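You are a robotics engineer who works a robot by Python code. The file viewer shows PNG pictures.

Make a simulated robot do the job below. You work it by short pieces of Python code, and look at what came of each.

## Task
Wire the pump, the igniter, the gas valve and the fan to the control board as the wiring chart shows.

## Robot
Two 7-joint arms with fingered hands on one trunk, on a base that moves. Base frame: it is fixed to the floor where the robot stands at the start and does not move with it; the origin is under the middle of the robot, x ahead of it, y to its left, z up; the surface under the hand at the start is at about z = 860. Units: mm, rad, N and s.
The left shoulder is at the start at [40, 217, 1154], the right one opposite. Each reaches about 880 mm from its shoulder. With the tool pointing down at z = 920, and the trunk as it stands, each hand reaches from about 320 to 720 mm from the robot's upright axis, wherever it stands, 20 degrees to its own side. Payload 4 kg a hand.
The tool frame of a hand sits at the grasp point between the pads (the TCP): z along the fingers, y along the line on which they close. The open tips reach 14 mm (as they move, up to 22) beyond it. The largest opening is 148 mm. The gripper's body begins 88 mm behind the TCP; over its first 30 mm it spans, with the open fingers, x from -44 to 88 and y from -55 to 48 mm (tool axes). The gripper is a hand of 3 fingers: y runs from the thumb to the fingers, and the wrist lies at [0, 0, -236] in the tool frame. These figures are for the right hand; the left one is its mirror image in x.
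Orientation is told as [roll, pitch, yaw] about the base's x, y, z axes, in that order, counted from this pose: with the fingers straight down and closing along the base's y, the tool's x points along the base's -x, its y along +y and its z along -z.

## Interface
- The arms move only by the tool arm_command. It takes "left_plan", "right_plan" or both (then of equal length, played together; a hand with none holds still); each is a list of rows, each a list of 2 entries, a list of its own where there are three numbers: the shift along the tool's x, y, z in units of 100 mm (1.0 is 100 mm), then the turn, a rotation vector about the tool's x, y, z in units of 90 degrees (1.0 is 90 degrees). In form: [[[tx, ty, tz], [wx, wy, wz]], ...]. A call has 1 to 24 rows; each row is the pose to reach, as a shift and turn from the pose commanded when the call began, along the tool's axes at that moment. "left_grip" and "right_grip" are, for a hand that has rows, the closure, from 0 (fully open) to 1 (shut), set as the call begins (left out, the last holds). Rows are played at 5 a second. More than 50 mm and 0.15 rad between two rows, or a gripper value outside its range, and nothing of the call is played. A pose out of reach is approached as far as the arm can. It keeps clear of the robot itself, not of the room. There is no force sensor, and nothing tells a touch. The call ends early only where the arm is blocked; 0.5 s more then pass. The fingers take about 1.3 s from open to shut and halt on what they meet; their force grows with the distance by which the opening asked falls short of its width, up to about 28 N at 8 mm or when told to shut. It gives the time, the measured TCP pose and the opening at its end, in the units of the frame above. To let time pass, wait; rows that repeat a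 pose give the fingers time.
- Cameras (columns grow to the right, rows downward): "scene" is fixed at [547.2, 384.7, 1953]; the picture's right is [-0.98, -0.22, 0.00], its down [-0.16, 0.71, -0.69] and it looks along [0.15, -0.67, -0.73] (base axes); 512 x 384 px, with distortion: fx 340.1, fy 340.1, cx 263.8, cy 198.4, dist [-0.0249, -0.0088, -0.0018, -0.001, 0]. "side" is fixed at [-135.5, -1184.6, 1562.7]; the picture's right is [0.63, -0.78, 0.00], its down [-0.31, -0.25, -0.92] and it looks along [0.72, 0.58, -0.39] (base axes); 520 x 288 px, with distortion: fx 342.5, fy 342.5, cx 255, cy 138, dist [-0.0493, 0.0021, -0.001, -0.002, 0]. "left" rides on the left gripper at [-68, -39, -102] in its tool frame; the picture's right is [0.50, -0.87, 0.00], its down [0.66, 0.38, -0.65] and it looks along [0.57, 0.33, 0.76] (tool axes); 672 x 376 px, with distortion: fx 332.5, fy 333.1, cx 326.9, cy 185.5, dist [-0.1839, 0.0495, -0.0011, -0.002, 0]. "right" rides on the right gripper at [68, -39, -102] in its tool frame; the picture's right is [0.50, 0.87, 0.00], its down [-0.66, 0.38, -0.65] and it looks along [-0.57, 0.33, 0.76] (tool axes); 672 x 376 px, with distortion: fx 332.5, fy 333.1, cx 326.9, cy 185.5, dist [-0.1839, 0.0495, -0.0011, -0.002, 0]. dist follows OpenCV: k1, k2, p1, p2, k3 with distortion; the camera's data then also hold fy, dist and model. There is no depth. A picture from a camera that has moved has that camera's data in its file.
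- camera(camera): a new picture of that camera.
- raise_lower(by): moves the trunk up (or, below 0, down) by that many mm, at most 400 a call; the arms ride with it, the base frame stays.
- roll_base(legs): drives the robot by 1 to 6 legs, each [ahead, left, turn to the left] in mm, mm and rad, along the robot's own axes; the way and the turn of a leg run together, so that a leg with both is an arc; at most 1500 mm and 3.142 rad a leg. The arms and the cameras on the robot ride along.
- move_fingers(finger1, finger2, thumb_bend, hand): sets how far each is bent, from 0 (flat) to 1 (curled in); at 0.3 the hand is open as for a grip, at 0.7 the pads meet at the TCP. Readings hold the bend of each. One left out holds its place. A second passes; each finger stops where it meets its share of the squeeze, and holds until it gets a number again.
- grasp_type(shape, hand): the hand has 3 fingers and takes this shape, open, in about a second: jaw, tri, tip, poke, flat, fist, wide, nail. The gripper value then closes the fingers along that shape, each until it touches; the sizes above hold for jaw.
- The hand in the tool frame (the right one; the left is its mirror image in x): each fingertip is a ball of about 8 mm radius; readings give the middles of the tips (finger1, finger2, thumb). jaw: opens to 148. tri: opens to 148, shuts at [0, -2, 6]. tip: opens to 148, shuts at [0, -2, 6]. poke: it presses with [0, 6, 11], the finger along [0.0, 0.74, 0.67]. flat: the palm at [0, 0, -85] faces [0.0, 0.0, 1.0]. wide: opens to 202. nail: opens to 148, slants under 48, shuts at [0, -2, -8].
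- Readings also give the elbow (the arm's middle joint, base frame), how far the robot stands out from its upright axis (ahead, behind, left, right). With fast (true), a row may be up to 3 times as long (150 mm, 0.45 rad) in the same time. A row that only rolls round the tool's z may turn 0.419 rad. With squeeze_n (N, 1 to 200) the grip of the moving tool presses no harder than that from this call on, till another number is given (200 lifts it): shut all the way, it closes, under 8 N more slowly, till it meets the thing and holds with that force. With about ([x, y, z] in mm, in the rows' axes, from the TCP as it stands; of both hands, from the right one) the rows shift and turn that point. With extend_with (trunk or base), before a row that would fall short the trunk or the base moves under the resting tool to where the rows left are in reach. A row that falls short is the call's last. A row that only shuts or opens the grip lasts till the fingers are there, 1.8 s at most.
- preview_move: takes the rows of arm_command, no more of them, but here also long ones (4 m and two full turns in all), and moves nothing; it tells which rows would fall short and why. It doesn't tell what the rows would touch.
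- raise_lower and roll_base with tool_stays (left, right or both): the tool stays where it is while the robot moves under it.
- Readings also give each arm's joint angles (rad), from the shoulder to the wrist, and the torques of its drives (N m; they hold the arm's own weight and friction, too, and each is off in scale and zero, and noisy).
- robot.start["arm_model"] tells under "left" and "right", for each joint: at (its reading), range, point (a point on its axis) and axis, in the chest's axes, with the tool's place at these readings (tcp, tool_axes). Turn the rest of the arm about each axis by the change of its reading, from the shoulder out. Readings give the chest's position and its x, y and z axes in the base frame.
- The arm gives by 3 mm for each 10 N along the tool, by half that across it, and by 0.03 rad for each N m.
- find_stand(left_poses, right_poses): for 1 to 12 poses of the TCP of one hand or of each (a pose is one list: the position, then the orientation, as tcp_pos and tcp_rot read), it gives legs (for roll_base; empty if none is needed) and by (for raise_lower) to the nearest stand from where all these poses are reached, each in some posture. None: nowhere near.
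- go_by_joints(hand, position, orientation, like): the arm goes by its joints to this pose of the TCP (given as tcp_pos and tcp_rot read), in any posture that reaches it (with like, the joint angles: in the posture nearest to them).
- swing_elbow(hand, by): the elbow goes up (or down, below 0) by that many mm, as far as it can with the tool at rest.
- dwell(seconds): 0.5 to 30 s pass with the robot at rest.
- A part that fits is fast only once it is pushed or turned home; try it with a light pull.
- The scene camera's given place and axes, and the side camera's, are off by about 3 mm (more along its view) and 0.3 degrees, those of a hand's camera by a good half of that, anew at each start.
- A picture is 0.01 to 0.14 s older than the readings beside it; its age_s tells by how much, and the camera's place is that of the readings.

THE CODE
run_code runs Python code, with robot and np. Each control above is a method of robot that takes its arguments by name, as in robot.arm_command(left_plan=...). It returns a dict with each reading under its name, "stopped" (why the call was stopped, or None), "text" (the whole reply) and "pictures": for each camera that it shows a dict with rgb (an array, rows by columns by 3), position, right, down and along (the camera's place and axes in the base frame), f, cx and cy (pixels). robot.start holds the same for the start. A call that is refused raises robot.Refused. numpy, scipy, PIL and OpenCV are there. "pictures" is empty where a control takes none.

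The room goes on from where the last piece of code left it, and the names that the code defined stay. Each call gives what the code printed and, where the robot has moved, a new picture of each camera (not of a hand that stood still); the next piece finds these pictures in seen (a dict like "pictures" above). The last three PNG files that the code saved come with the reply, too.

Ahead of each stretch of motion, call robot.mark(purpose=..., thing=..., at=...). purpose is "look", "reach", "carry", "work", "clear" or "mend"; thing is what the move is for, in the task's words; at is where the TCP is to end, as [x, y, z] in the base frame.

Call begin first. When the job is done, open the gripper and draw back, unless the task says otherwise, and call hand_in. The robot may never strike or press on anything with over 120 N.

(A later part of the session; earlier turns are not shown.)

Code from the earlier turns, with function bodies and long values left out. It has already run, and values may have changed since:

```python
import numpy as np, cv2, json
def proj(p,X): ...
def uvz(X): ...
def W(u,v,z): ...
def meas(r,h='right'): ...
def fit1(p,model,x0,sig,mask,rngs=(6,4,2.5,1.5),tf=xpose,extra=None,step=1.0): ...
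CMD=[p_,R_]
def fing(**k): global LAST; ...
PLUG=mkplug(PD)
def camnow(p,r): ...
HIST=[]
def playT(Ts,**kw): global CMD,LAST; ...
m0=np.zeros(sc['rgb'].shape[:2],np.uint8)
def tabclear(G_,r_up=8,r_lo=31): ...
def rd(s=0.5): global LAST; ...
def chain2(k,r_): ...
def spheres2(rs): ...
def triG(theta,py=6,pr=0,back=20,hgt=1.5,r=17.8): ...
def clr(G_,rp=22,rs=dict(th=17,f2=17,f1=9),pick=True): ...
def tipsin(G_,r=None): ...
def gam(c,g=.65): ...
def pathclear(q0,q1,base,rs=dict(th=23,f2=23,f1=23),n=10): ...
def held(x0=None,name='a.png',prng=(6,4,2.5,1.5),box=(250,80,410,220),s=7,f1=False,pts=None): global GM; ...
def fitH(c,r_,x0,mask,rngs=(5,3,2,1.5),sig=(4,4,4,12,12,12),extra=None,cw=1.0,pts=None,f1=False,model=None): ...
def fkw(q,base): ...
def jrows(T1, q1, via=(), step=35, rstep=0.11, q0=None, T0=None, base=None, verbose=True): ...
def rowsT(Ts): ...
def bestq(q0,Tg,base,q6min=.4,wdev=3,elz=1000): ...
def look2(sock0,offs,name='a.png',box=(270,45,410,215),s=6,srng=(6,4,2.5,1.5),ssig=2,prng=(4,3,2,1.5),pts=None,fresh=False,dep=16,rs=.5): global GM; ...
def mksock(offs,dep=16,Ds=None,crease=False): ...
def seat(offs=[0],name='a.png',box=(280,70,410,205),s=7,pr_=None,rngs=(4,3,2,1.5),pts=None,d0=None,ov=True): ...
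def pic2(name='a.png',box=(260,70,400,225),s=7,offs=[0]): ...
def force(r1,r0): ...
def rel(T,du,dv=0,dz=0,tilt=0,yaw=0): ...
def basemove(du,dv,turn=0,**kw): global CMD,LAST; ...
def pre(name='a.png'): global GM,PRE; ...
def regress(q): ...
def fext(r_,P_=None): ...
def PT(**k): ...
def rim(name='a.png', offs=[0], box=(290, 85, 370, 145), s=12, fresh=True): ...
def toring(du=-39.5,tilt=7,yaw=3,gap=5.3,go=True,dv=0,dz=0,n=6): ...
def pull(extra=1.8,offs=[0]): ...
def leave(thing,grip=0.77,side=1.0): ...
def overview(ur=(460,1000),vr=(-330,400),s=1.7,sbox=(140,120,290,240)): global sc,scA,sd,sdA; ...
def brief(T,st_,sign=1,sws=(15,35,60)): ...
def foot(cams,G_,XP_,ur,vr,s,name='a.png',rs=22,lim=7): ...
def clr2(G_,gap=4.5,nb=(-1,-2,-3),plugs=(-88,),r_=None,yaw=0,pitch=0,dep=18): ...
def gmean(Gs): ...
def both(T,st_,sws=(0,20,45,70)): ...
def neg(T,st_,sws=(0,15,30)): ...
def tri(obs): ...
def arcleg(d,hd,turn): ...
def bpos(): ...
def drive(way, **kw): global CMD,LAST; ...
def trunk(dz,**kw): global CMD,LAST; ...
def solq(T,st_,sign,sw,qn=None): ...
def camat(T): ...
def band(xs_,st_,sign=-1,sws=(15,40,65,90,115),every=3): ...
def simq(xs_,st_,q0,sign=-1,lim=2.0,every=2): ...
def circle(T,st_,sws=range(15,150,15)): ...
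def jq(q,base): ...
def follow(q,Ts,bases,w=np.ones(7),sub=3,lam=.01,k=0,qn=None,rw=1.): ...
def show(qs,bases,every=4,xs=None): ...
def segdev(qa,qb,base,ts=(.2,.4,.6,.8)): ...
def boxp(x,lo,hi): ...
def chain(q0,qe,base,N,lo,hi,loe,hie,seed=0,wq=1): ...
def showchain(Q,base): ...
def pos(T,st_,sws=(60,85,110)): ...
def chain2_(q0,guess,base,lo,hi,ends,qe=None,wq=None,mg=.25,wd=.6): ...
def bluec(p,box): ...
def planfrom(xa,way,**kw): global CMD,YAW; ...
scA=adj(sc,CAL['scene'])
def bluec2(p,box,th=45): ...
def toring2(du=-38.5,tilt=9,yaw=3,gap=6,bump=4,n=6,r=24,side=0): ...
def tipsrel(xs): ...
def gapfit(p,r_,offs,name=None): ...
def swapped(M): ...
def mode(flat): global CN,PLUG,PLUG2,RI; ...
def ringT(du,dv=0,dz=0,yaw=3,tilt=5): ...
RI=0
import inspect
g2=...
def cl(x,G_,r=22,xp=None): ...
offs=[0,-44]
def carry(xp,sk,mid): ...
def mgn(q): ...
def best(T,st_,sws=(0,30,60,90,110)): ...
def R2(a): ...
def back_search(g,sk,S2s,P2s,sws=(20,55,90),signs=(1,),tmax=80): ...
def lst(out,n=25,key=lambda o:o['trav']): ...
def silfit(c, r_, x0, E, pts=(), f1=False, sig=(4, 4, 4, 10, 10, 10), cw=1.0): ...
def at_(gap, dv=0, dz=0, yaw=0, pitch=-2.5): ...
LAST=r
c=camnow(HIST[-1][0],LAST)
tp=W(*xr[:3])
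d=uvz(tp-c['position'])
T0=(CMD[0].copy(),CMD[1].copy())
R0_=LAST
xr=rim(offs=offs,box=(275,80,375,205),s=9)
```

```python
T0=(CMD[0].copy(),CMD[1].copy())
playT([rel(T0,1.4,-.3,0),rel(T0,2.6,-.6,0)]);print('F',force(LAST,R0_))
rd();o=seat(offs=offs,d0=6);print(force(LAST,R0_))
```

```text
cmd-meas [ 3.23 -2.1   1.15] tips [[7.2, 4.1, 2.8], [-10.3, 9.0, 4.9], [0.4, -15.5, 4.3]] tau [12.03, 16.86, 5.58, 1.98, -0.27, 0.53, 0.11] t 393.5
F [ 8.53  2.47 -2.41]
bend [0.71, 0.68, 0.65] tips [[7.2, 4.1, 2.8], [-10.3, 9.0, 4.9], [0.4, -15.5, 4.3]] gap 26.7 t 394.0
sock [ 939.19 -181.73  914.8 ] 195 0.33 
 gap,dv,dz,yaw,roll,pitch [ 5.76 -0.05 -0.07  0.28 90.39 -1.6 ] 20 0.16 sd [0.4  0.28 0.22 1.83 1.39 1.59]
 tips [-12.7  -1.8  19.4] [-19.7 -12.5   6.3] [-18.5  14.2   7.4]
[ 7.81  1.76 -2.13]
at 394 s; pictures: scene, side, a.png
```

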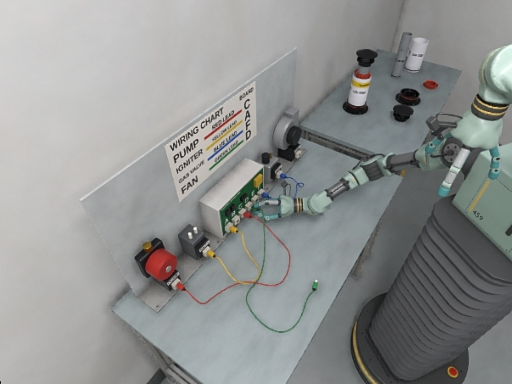

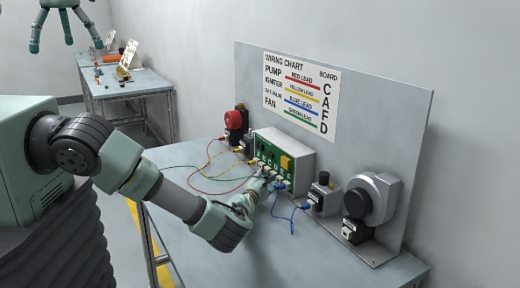

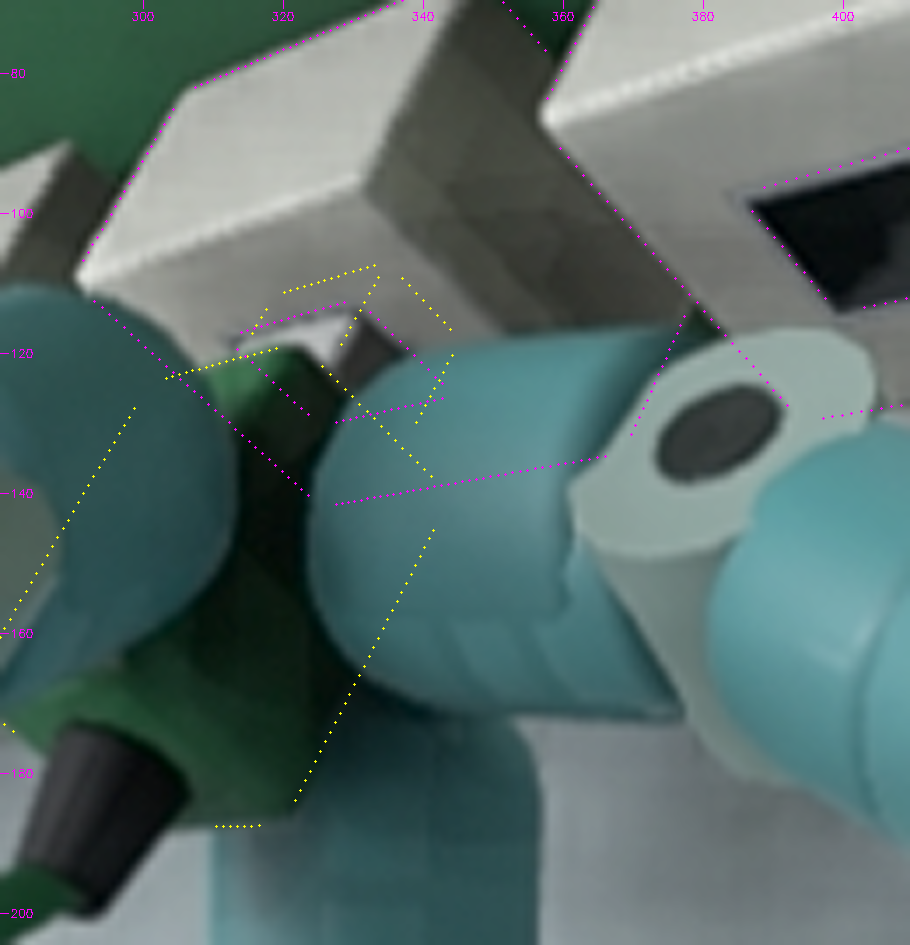

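```python
SKC=np.array([938.7,-182.1,915.2]);print(RI)
for b_ in (4,0):
    T0,L,Tr=toring2(du=-39,gap=6,bump=b_)
    nm,X,ra=spheres2(dict(th=23,f2=23,f1=23))
    for T in [T0]+L:
        Y=np.array([uvz(y) for y in T[0]+X@T[1].T])-SKC;bd=lambda c,h:np.linalg.norm(np.maximum(abs(Y-c)-h,0),axis=1)-ra
        dC=np.minimum(bd([-12.6,44,0],[12.6,7.8,7.7]),bd([-30,44,0],[5,3.5,3.5]));dF=np.minimum(bd([-12.6,-88,0],[12.6,7.8,7.7]),bd([-30,-88,0],[5,3.5,3.5]));dE=bd([9,-44,0],[9,15,12.5])
        print('   C %.1f %s  F %.1f %s  E %.1f %s'%(dC.min(),nm[dC.argmin()],dF.min(),nm[dF.argmin()],dE.min(),nm[dE.argmin()]))
```

```text
90
  plug 2.9 f22 housing 8.5 f12 table 6.9 wrist [ 720. -331.  926.]
  plug 3.3 f22 housing 10.9 f12 table 9.8 wrist [ 707. -310.  946.]
  plug 4.2 f22 housing 13.9 f12 table 10.8 wrist [ 695. -288.  955.]
  plug 5.3 f22 housing 17.5 f12 table 10.7 wrist [ 684. -266.  958.]
  plug 5.3 th2 housing 21.6 f12 table 9.8 wrist [ 675. -242.  959.]
  plug 5.5 th2 housing 26.0 f12 table 8.4 wrist [ 667. -219.  957.]
  plug 6.5 th2 housing 29.2 th2 table 6.8 wrist [ 661. -195.  953.]
[ 0.43  0.58 -0.59  1.26  2.    1.39  0.76]
   C 28.6 f22  F -6.5 f10  E -0.3 f12
   C 27.7 f22  F -1.0 f10  E 4.6 f12
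   C 26.7 f22  F 6.2 f10  E 9.5 f12
   C 25.8 f22  F 15.2 f10  E 14.5 f12
   C 24.1 th2  F 23.4 f11  E 19.6 f12
   C 22.7 th2  F 30.9 f11  E 24.9 f12
   C 21.6 th2  F 37.4 f11  E 30.3 f12
  plug 2.9 f22 housing 8.5 f12 table 6.9 wrist [ 720. -331.  926.]
  plug 3.3 f22 housing 10.7 f12 table 7.2 wrist [ 706. -311.  932.]
  plug 4.0 f22 housing 13.7 f12 table 7.3 wrist [ 693. -289.  938.]
  plug 5.0 f22 housing 17.4 f12 table 7.4 wrist [ 682. -266.  943.]
  plug 5.5 th2 housing 21.5 f12 table 7.3 wrist [ 673. -243.  947.]
  plug 5.7 th2 housing 26.0 f12 table 7.1 wrist [ 666. -219.  950.]
  plug 6.5 th2 housing 29.2 th2 table 6.8 wrist [ 661. -195.  953.]
[ 0.42  0.57 -0.55  1.26  1.99  1.37  0.75]
   C 28.6 f22  F -6.5 f10  E -0.3 f12
   C 27.1 f22  F -0.6 f10  E 4.4 f12
   C 26.0 f22  F 6.2 f10  E 9.3 f12
   C 25.2 f22  F 15.2 f10  E 14.3 f12
   C 24.6 th2  F 23.5 f11  E 19.5 f12
   C 22.9 th2  F 30.9 f11  E 24.8 f12
   C 21.6 th2  F 37.4 f11  E 30.3 f12
at 394 s; pictures: none, as the robot has not moved
```

```python
T0,L,Tr=toring2(du=-39,gap=6,bump=2)
def chk(T,rs):
    nm,X,ra=spheres2(rs);Y=np.array([uvz(y) for y in T[0]+X@T[1].T])-SKC;bd=lambda c,h:np.linalg.norm(np.maximum(abs(Y-c)-h,0),axis=1)-ra
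    f1=np.array([n.startswith('f1') for n in nm]);dP=np.minimum(bd([-18.6,0,0],[12.6,7.8,7.7]),bd([-36,0,0],[4,3.5,3.5]));dF=np.minimum(bd([-12.6,-88,0],[12.6,7.8,7.7]),bd([-30,-88,0],[5,3.5,3.5]))
    return 'own(f1) %.1f F %.1f'%(dP[f1].min(),dF.min())
for k,T in enumerate([T0]+L): print(k,' | '.join(chk(T,dict(th=23,f2=23,f1=r)) for r in (8.3,12,15,23)))
```

```text
plug 2.9 f22 housing 8.5 f12 table 6.9 wrist [ 720. -331.  926.]
  plug 3.3 f22 housing 10.8 f12 table 8.5 wrist [ 706. -310.  939.]
  plug 4.1 f22 housing 13.8 f12 table 9.0 wrist [ 694. -289.  946.]
  plug 5.1 f22 housing 17.4 f12 table 9.0 wrist [ 683. -266.  951.]
  plug 5.4 th2 housing 21.6 f12 table 8.6 wrist [ 674. -243.  953.]
  plug 5.6 th2 housing 26.0 f12 table 7.8 wrist [ 667. -219.  954.]
  plug 6.5 th2 housing 29.2 th2 table 6.8 wrist [ 661. -195.  953.]
[ 0.42  0.58 -0.57  1.26  1.99  1.38  0.75]
0 own(f1) 1.5 F 5.8 | own(f1) 4.5 F 2.2 | own(f1) 6.9 F -0.1 | own(f1) 13.4 F -6.5
1 own(f1) 0.1 F 13.4 | own(f1) 3.3 F 9.1 | own(f1) 5.9 F 6.0 | own(f1) 12.8 F -0.9
2 own(f1) -1.3 F 19.9 | own(f1) 2.1 F 15.4 | own(f1) 4.8 F 12.4 | own(f1) 12.1 F 6.2
3 own(f1) -2.8 F 27.3 | own(f1) 0.7 F 23.1 | own(f1) 3.6 F 20.5 | own(f1) 11.1 F 15.2
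4 own(f1) -4.3 F 35.4 | own(f1) -0.7 F 31.6 | own(f1) 2.2 F 29.1 | own(f1) 10.0 F 23.4
5 own(f1) -4.0 F 42.7 | own(f1) -1.5 F 39.1 | own(f1) 1.1 F 36.6 | own(f1) 8.7 F 30.9
6 own(f1) -3.2 F 48.5 | own(f1) 0.3 F 45.5 | own(f1) 2.0 F 43.1 | own(f1) 8.5 F 37.4
at 394 s; pictures: none, as the robot has not moved
```

```python
robot.mark(purpose='work',thing='press green plug home in board socket D',at=ringT(-25,0,0,3,9)[0].round(1).tolist())
fing(finger1=0.69,finger2=0.62,thumb_bend=0.62)
playT(L[:2]);playT(L[2:],right_grip=0.80)
rd();R0_=LAST;c,xs=pic2(offs=offs);tipsrel(xs);print(LAST['right_joint angles'],uvz(CMD[0]-meas(LAST)[0]))
```

```text
bend [0.69, 0.62, 0.62] tips [[7.7, 5.7, 6.3], [-19.9, 11.9, 6.2], [-0.4, -21.9, 6.0]] None
cmd-meas [ 0.16 -0.03  0.72] tips [[8.7, 4.6, 6.5], [-19.9, 11.9, 6.2], [-0.4, -21.9, 6.0]] tau [12.13, 12.01, 4.02, 5.67, -0.65, -0.04, 0.0] t 396.1
cmd-meas [-0.8  -0.76  1.34] tips [[18.7, 11.1, 6.5], [-19.9, 11.9, 6.2], [0.7, -22.6, 5.9]] tau [14.55, 8.35, 3.74, 5.86, -1.09, -0.18, 0.02] t 397.7
bend [0.62, 0.62, 0.62] tips [[18.7, 11.1, 6.5], [-19.9, 11.9, 6.2], [0.7, -22.6, 5.9]] gap 40.2 t 398.2
sock [ 938.81 -182.49  914.16] 259 0.24
[array([-36.7, -20. ,  -0.6]), array([-41.7,  12.8, -20.3]), array([-35.8,  12.6,  19.4])] centre [-38.2   1.7  -0.3]
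[0.412, 0.564, -0.532, 1.286, 1.972, 1.384, 0.73] [-0.89 -1.33  1.34]
at 398 s; pictures: scene, right, side, a.png
```

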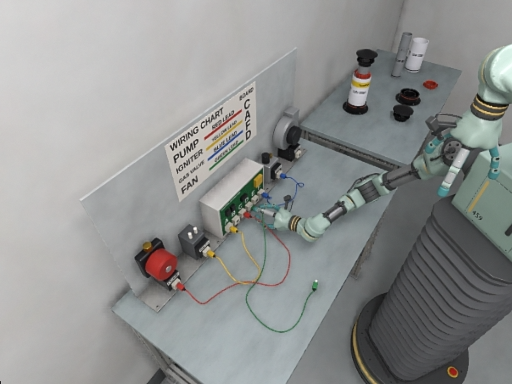

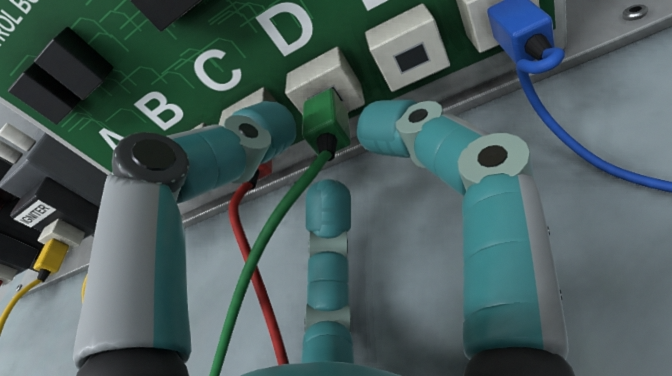

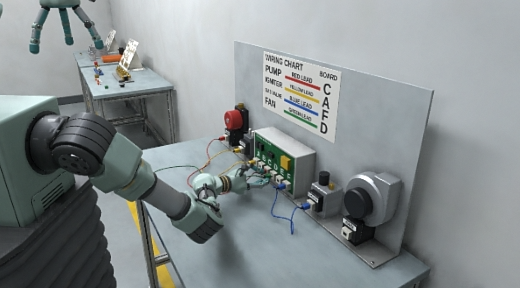

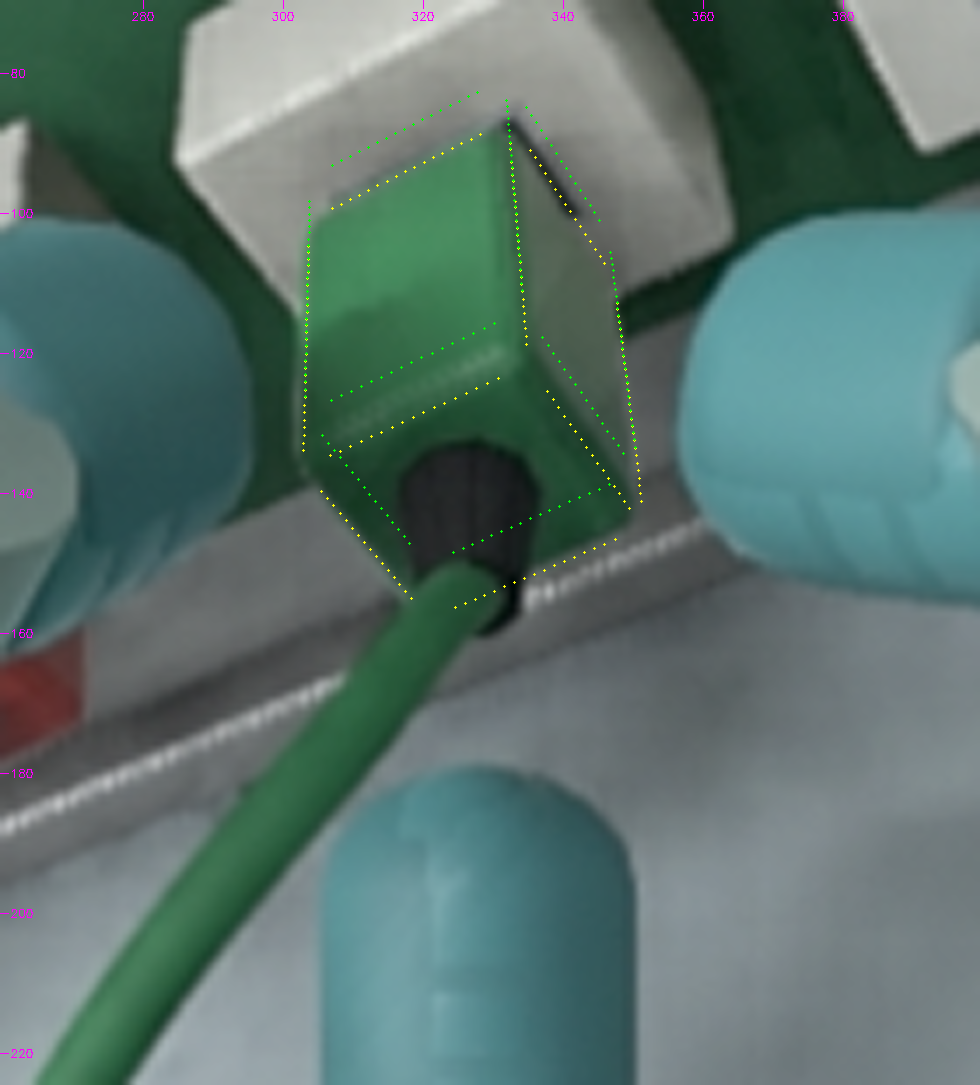

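```python
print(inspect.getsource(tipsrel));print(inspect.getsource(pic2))
T0=rel((CMD[0].copy(),CMD[1].copy()),-1.0,-1.4,0.3)
playT([T0,T0],right_grip=0.953,squeeze_n=28)
rd();c,xs=pic2(offs=offs);tipsrel(xs);print(force(LAST,R0_))
```

```text
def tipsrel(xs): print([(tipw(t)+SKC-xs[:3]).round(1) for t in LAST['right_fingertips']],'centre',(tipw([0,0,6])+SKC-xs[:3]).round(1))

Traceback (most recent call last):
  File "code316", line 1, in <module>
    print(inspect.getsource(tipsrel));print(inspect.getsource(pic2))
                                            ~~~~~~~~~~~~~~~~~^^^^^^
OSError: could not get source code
at 398 s; pictures: none, as the robot has not moved
```

```python
T0=rel((CMD[0].copy(),CMD[1].copy()),-1.0,-1.4,0.3)
playT([T0,T0],right_grip=0.953,squeeze_n=28)
rd();c,xs=pic2(offs=offs);tipsrel(xs);print(force(LAST,R0_))
```

```text
cmd-meas [ 0.74 -0.95 -0.46] tips [[11.0, 5.5, 4.0], [-8.1, 4.2, 4.6], [0.0, -10.2, 3.7]] tau [13.65, 7.8, 3.48, 5.63, -0.74, -0.21, 0.1] t 399.1
bend [0.69, 0.7, 0.68] tips [[10.3, 4.9, 5.4], [-7.8, 3.8, 5.7], [-0.2, -10.6, 5.3]] gap 16.3 t 399.6
sock [ 937.78 -182.18  915.23] 261 0.23
[array([-40.3, -11.3,   0.9]), array([-42. ,   4.8,  -7.1]), array([-40. ,   5.5,   9. ])] centre [-40.4   0.   -0.1]
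[ 3.06  0.74 -1.04]
at 400 s; pictures: scene, right, side, a.png
```

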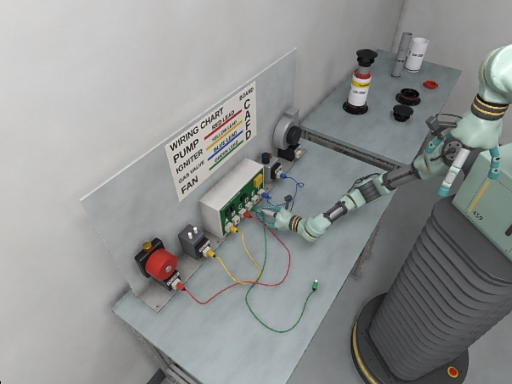

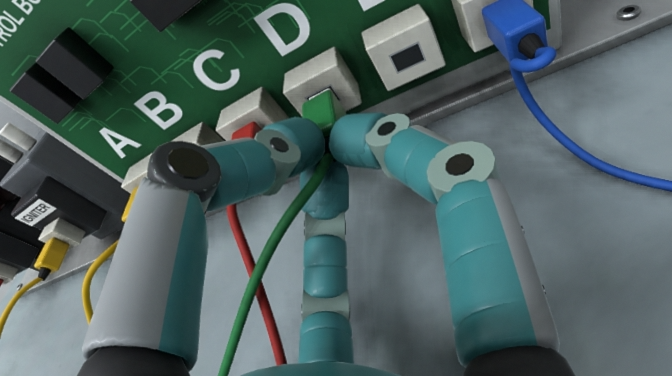

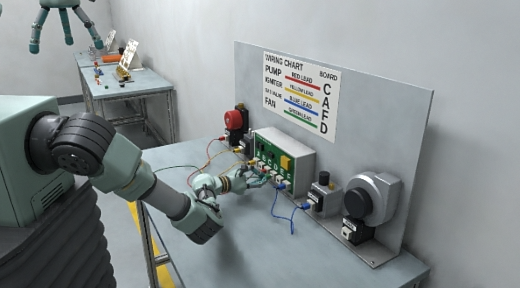

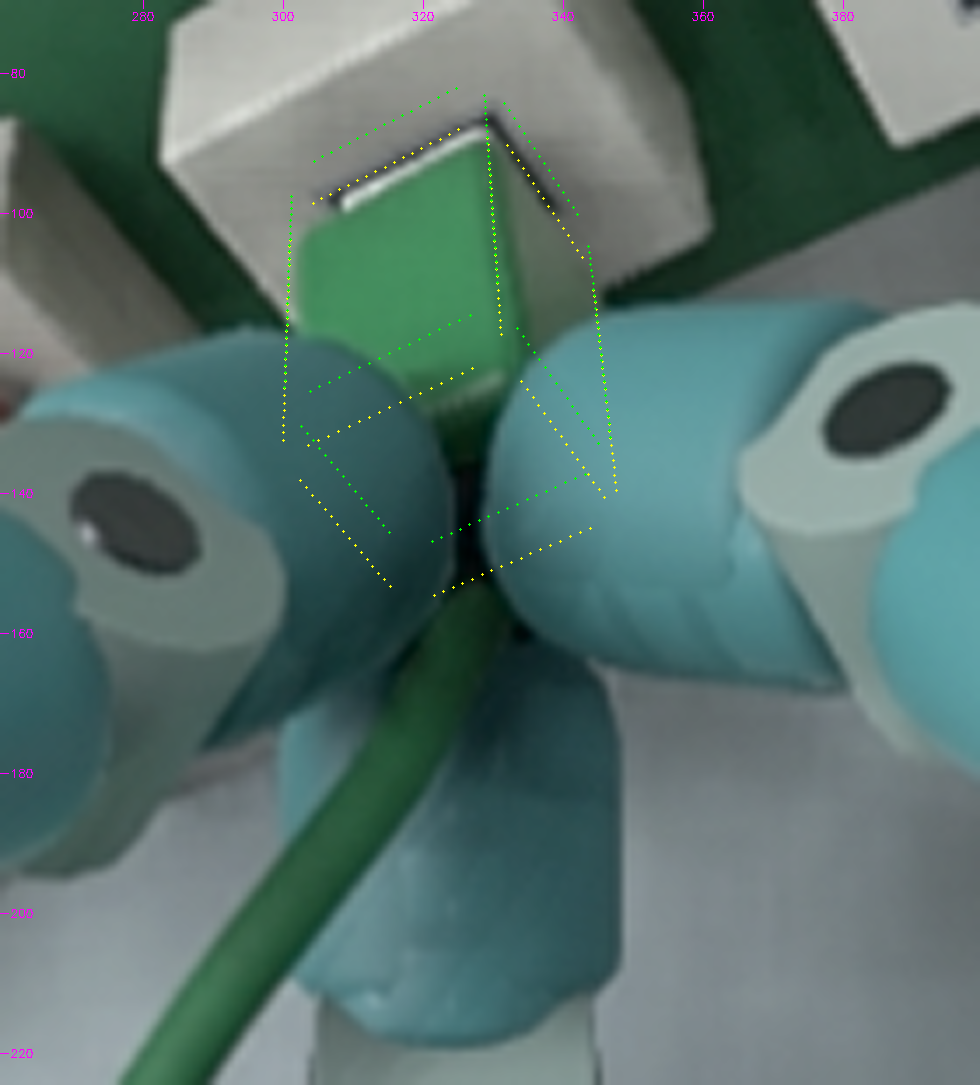

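```python
T0=(CMD[0].copy(),CMD[1].copy())
playT([rel(T0,1.5,.4,.1),rel(T0,3.5,.6,.1),rel(T0,5.5,.6,.1),rel(T0,7.5,.5,.1)]);print('F',force(LAST,R0_))
rd();c,xs=pic2(offs=offs);tipsrel(xs);print(force(LAST,R0_),LAST['right_joint angles'])
```

```text
cmd-meas [ 6.44 -2.44  0.34] tips [[10.3, 4.9, 5.4], [-9.4, 4.6, 4.9], [-0.2, -10.6, 5.3]] tau [17.12, 11.99, 4.87, 4.23, -0.86, -0.5, -0.01] t 401.1
F [11.75  1.79 -2.22]
bend [0.69, 0.7, 0.68] tips [[10.3, 4.9, 5.4], [-9.4, 4.6, 4.9], [0.2, -10.0, 3.8]] gap 17.5 t 401.6
sock [ 937.87 -182.28  915.37] 260 0.22
[array([-37.7,  -9.8,   1.2]), array([-40.6,   7.3,  -8.2]), array([-38.9,   6.4,   9.2])] centre [-37.9   1.6   0.2]
[11.46  1.62 -1.9 ] [0.415, 0.562, -0.531, 1.272, 1.974, 1.374, 0.738]
at 402 s; pictures: scene, side, a.png
```

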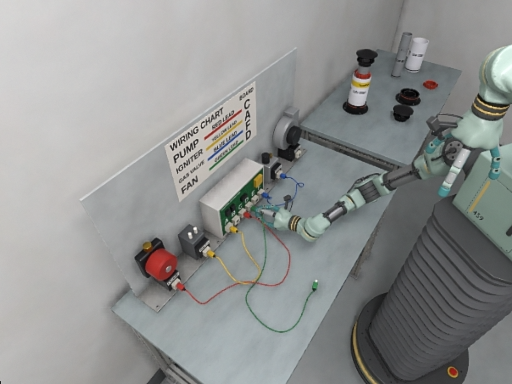

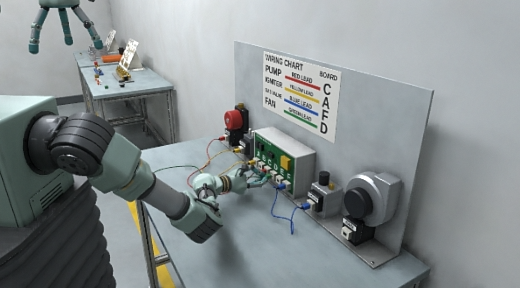

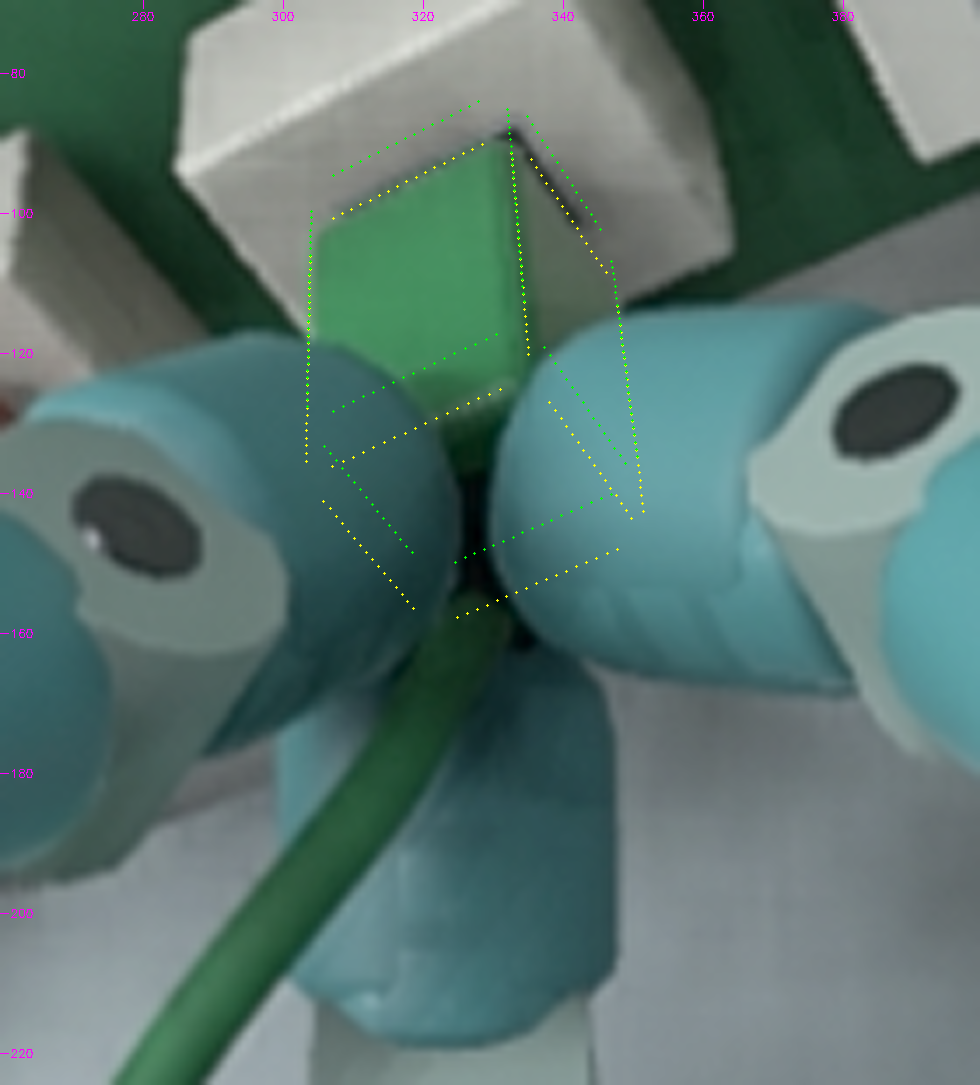

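```python
T0=(CMD[0].copy(),CMD[1].copy())
playT([rel(T0,2.2,-.7,0),rel(T0,4.5,-1.3,0),rel(T0,6.8,-1.7,0),rel(T0,8.5,-1.9,0)]);print('F',force(LAST,R0_))
rd();c,xs=pic2(offs=offs);tipsrel(xs);print(force(LAST,R0_),LAST['right_joint angles'])
```

```text
cmd-meas [ 8.93 -3.26 -0.36] tips [[10.3, 4.9, 5.4], [-9.4, 4.6, 4.9], [0.0, -10.0, 5.1]] tau [16.42, 15.65, 5.61, 2.05, -0.58, -0.3, 0.05] t 402.8
F [19.81  1.57 -4.8 ]
bend [0.69, 0.7, 0.68] tips [[10.3, 4.9, 5.4], [-9.4, 4.6, 4.9], [0.0, -10.0, 5.1]] gap 17.4 t 403.3
sock [ 938.89 -183.04  915.28] 256 0.24
[array([-33. , -10. ,   1.7]), array([-35.8,   7.1,  -7.7]), array([-33. ,   6.4,   9.4])] centre [-33.1   1.4   0.7]
[20.45  1.21 -4.74] [0.424, 0.565, -0.529, 1.251, 1.983, 1.346, 0.756]
at 403 s; pictures: scene, right, side, a.png
```

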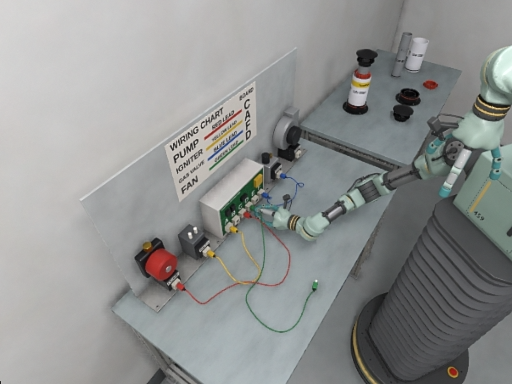

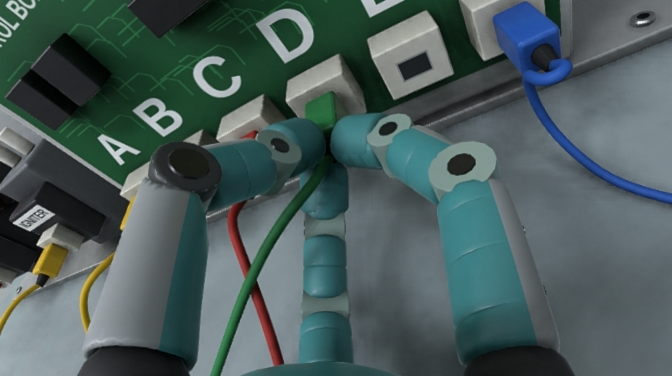

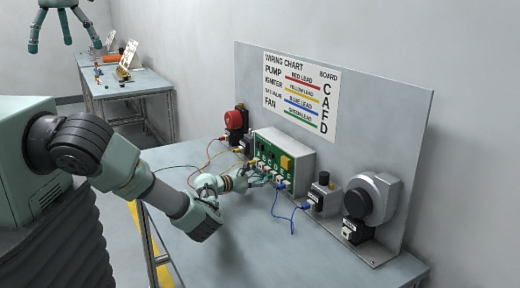

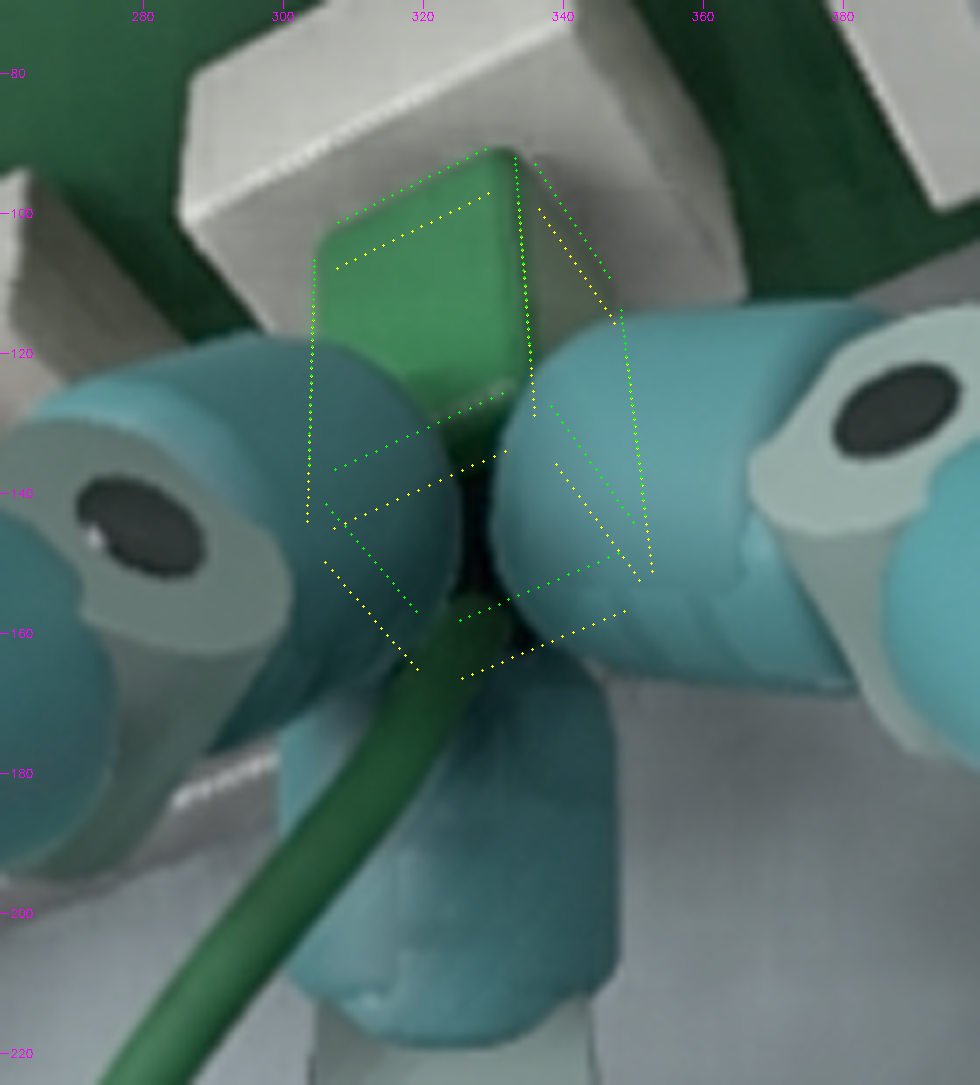

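```python
T0=(CMD[0].copy(),CMD[1].copy())
playT([rel(T0,1.7,-.5,0),rel(T0,3.0,-.8,0)]);print('F',force(LAST,R0_))
rd();c,xs=pic2(offs=offs,box=(280,65,380,150),s=11);tipsrel(xs);print(force(LAST,R0_))
```

```text
cmd-meas [11.71 -4.03 -0.36] tips [[10.3, 4.9, 5.4], [-9.4, 4.6, 4.9], [-0.2, -9.9, 3.6]] tau [18.38, 16.96, 6.55, 0.77, -0.76, -0.23, 0.0] t 404.2
F [25.21  1.47 -5.07]
bend [0.69, 0.7, 0.68] tips [[10.3, 4.9, 5.4], [-7.9, 4.4, 5.8], [-0.2, -9.9, 3.6]] gap 16.4 t 404.7
sock [ 938.88 -183.11  915.37] 254 0.24
[array([-32.7, -10. ,   1.7]), array([-34.5,   5.9,  -6.9]), array([-34.2,   6.4,   9.5])] centre [-32.8   1.4   0.7]
[25.6   1.5  -5.24]
at 405 s; pictures: scene, side, a.png
```

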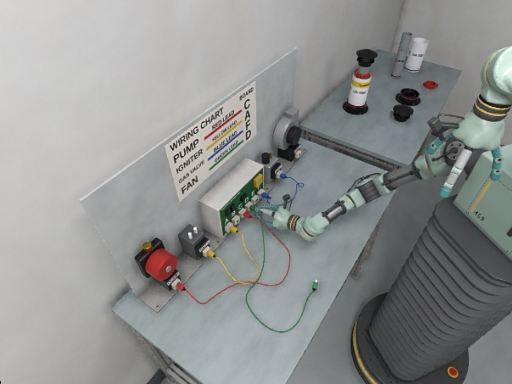

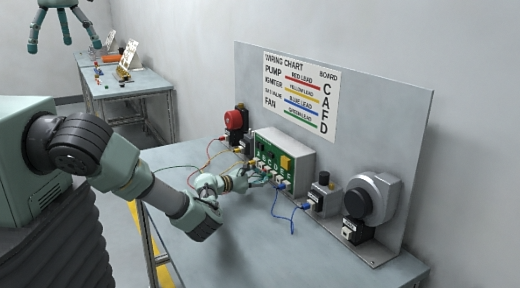

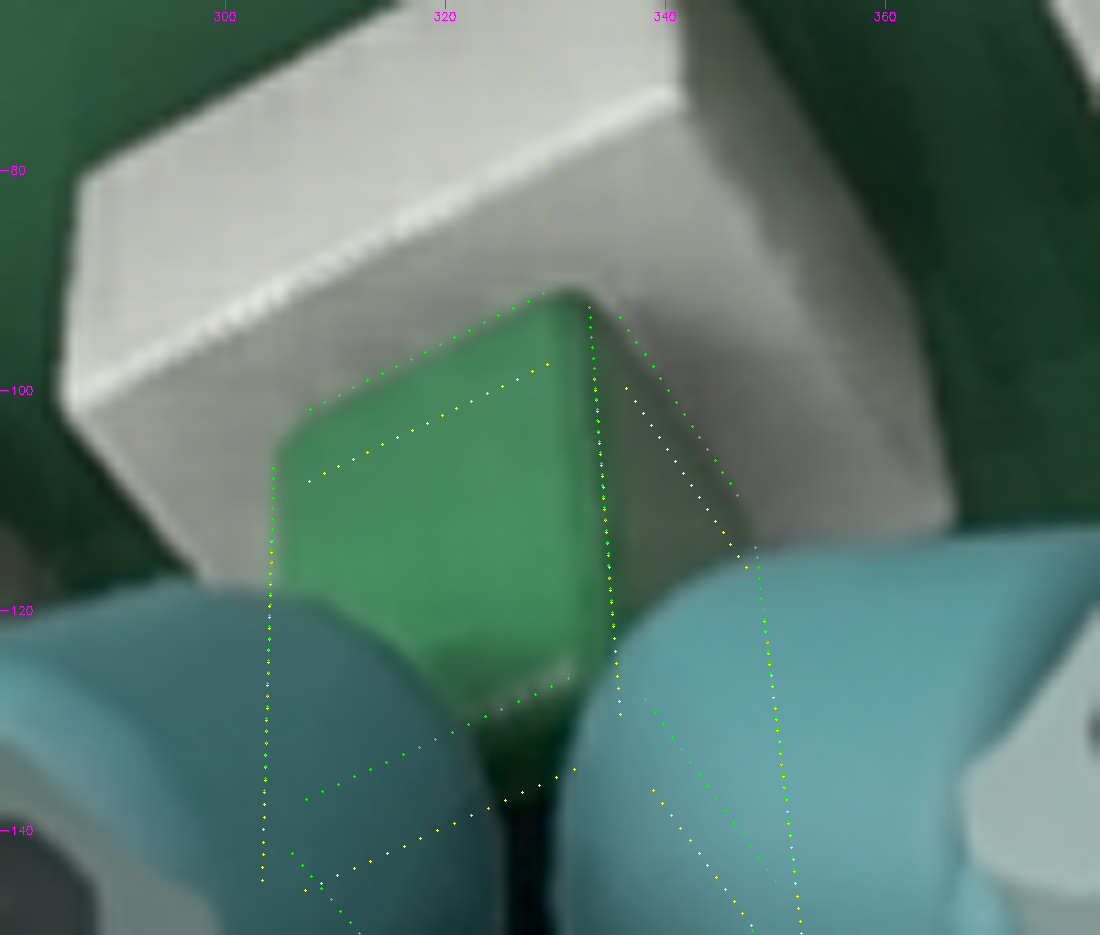

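```python
robot.mark(purpose='work',thing='green plug in board socket D: light pull check',at=meas(LAST)[0].round(1).tolist())
T0=(CMD[0].copy(),CMD[1].copy());d=uvz(meas(LAST)[0]-CMD[0])
playT([rel(T0,*(d*.55)),rel(T0,*(d+[-3.0,-1.0,0]))]);print('F',force(LAST,R0_))
c,xs=pic2(offs=offs,box=(280,65,380,150),s=11);tipsrel(xs)
```

```text
cmd-meas [-2.6  -0.09  0.  ] tips [[10.3, 4.9, 5.4], [-7.9, 3.8, 4.3], [-0.1, -10.0, 4.7]] tau [12.24, 7.55, 3.11, 6.81, -0.46, -0.15, -0.01] t 405.7
F [-3.05 -0.19 -1.27]
sock [ 939.48 -183.89  915.92] 255 0.25
[array([-33.8, -10.2,   1.1]), array([-36.8,   6. ,  -6.7]), array([-34.1,   6.2,   8.9])] centre [-33.8   1.2   0.2]
at 406 s; pictures: scene, left, side, a.png
```

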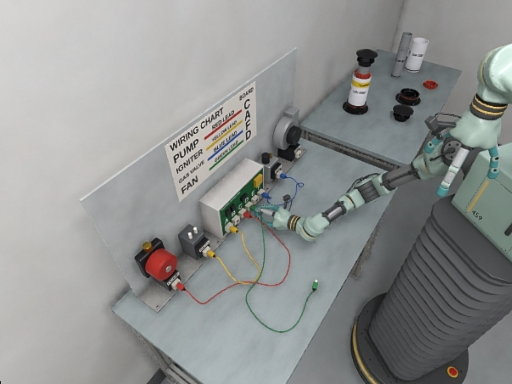

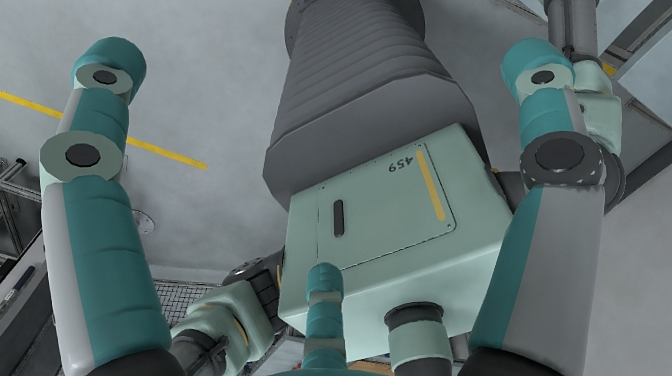

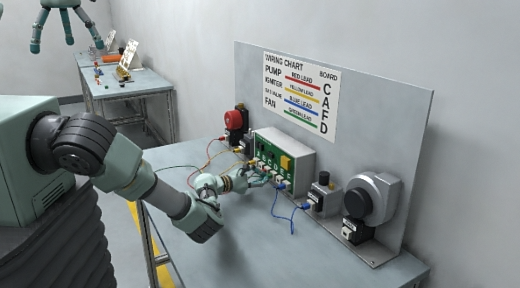

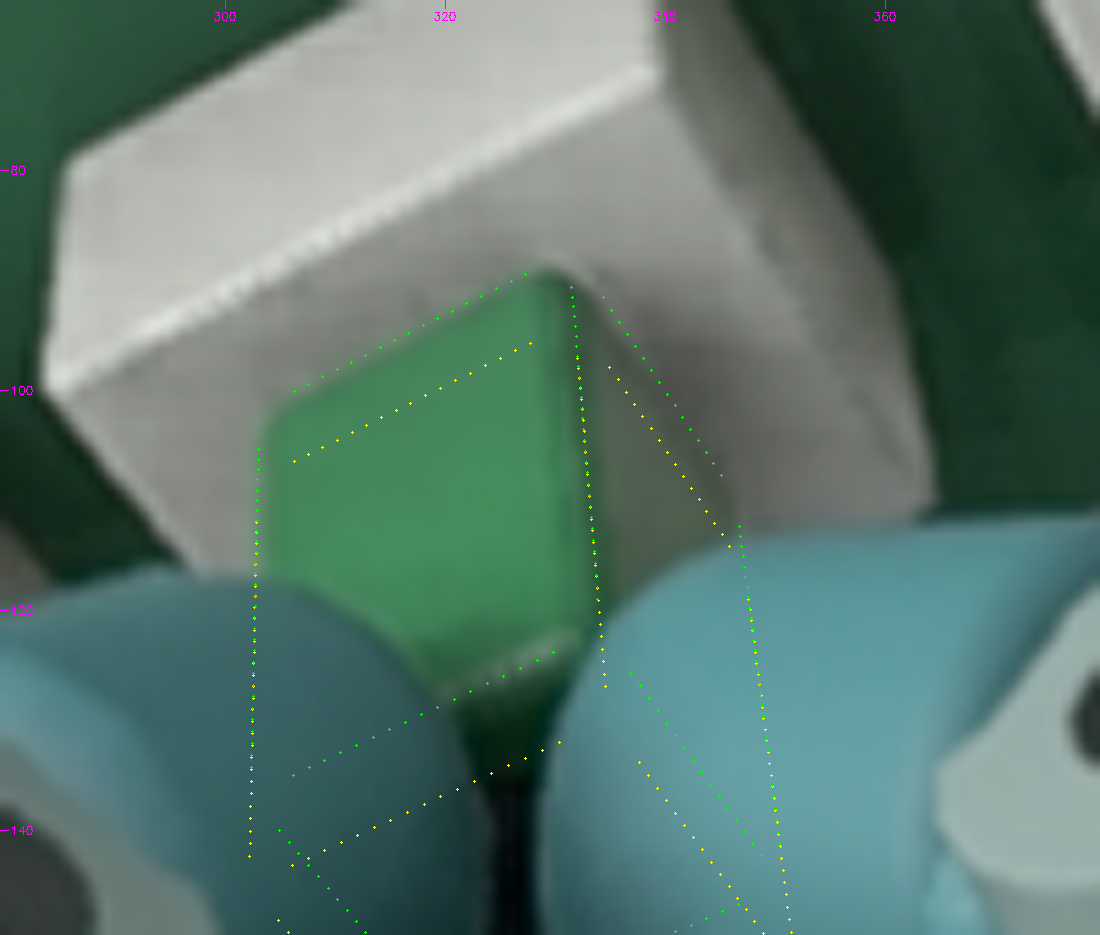

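```python
T0=(meas(LAST)[0].copy(),CMD[1].copy())
Ts=[rel(T0,0,-.5,0),rel(T0,-6,-6,1),rel(T0,-18,-18,4),rel(T0,-30,-34,11,1),rel(T0,-40,-47,28,2),rel(T0,-48,-55,54,4),rel(T0,-54,-59,72,5)]
robot.mark(purpose='clear',thing='green plug in board socket D',at=Ts[-1][0].round(1).tolist())
playT(Ts,right_grip=0.79);print(LAST['right_joint angles'],uvz(np.array(LAST['right_elbow'])))
overview()
x,i=fit1(scA,PLUG,g2,[6,6,.1,10,.1,.1],m0,(4,3,2,1.5,1),step=1.5);print(x.round(1),i['rms'])
```

```text
cmd-meas [-0.01 -1.01  2.31] tips [[19.6, 11.9, 5.8], [-20.1, 12.5, 6.8], [0.2, -24.0, 5.8]] tau [10.74, 11.47, 4.29, 6.39, -1.12, -0.34, 0.04] t 407.9
[0.222, 0.744, -0.403, 1.848, 2.086, 1.731, 0.34] [ 562.46 -527.46 1030.  ]
[558.7 -48.7 867.9 -76.   -0.    0. ] 0.24
at 408 s; pictures: scene, right, side, a.png, b.png
```

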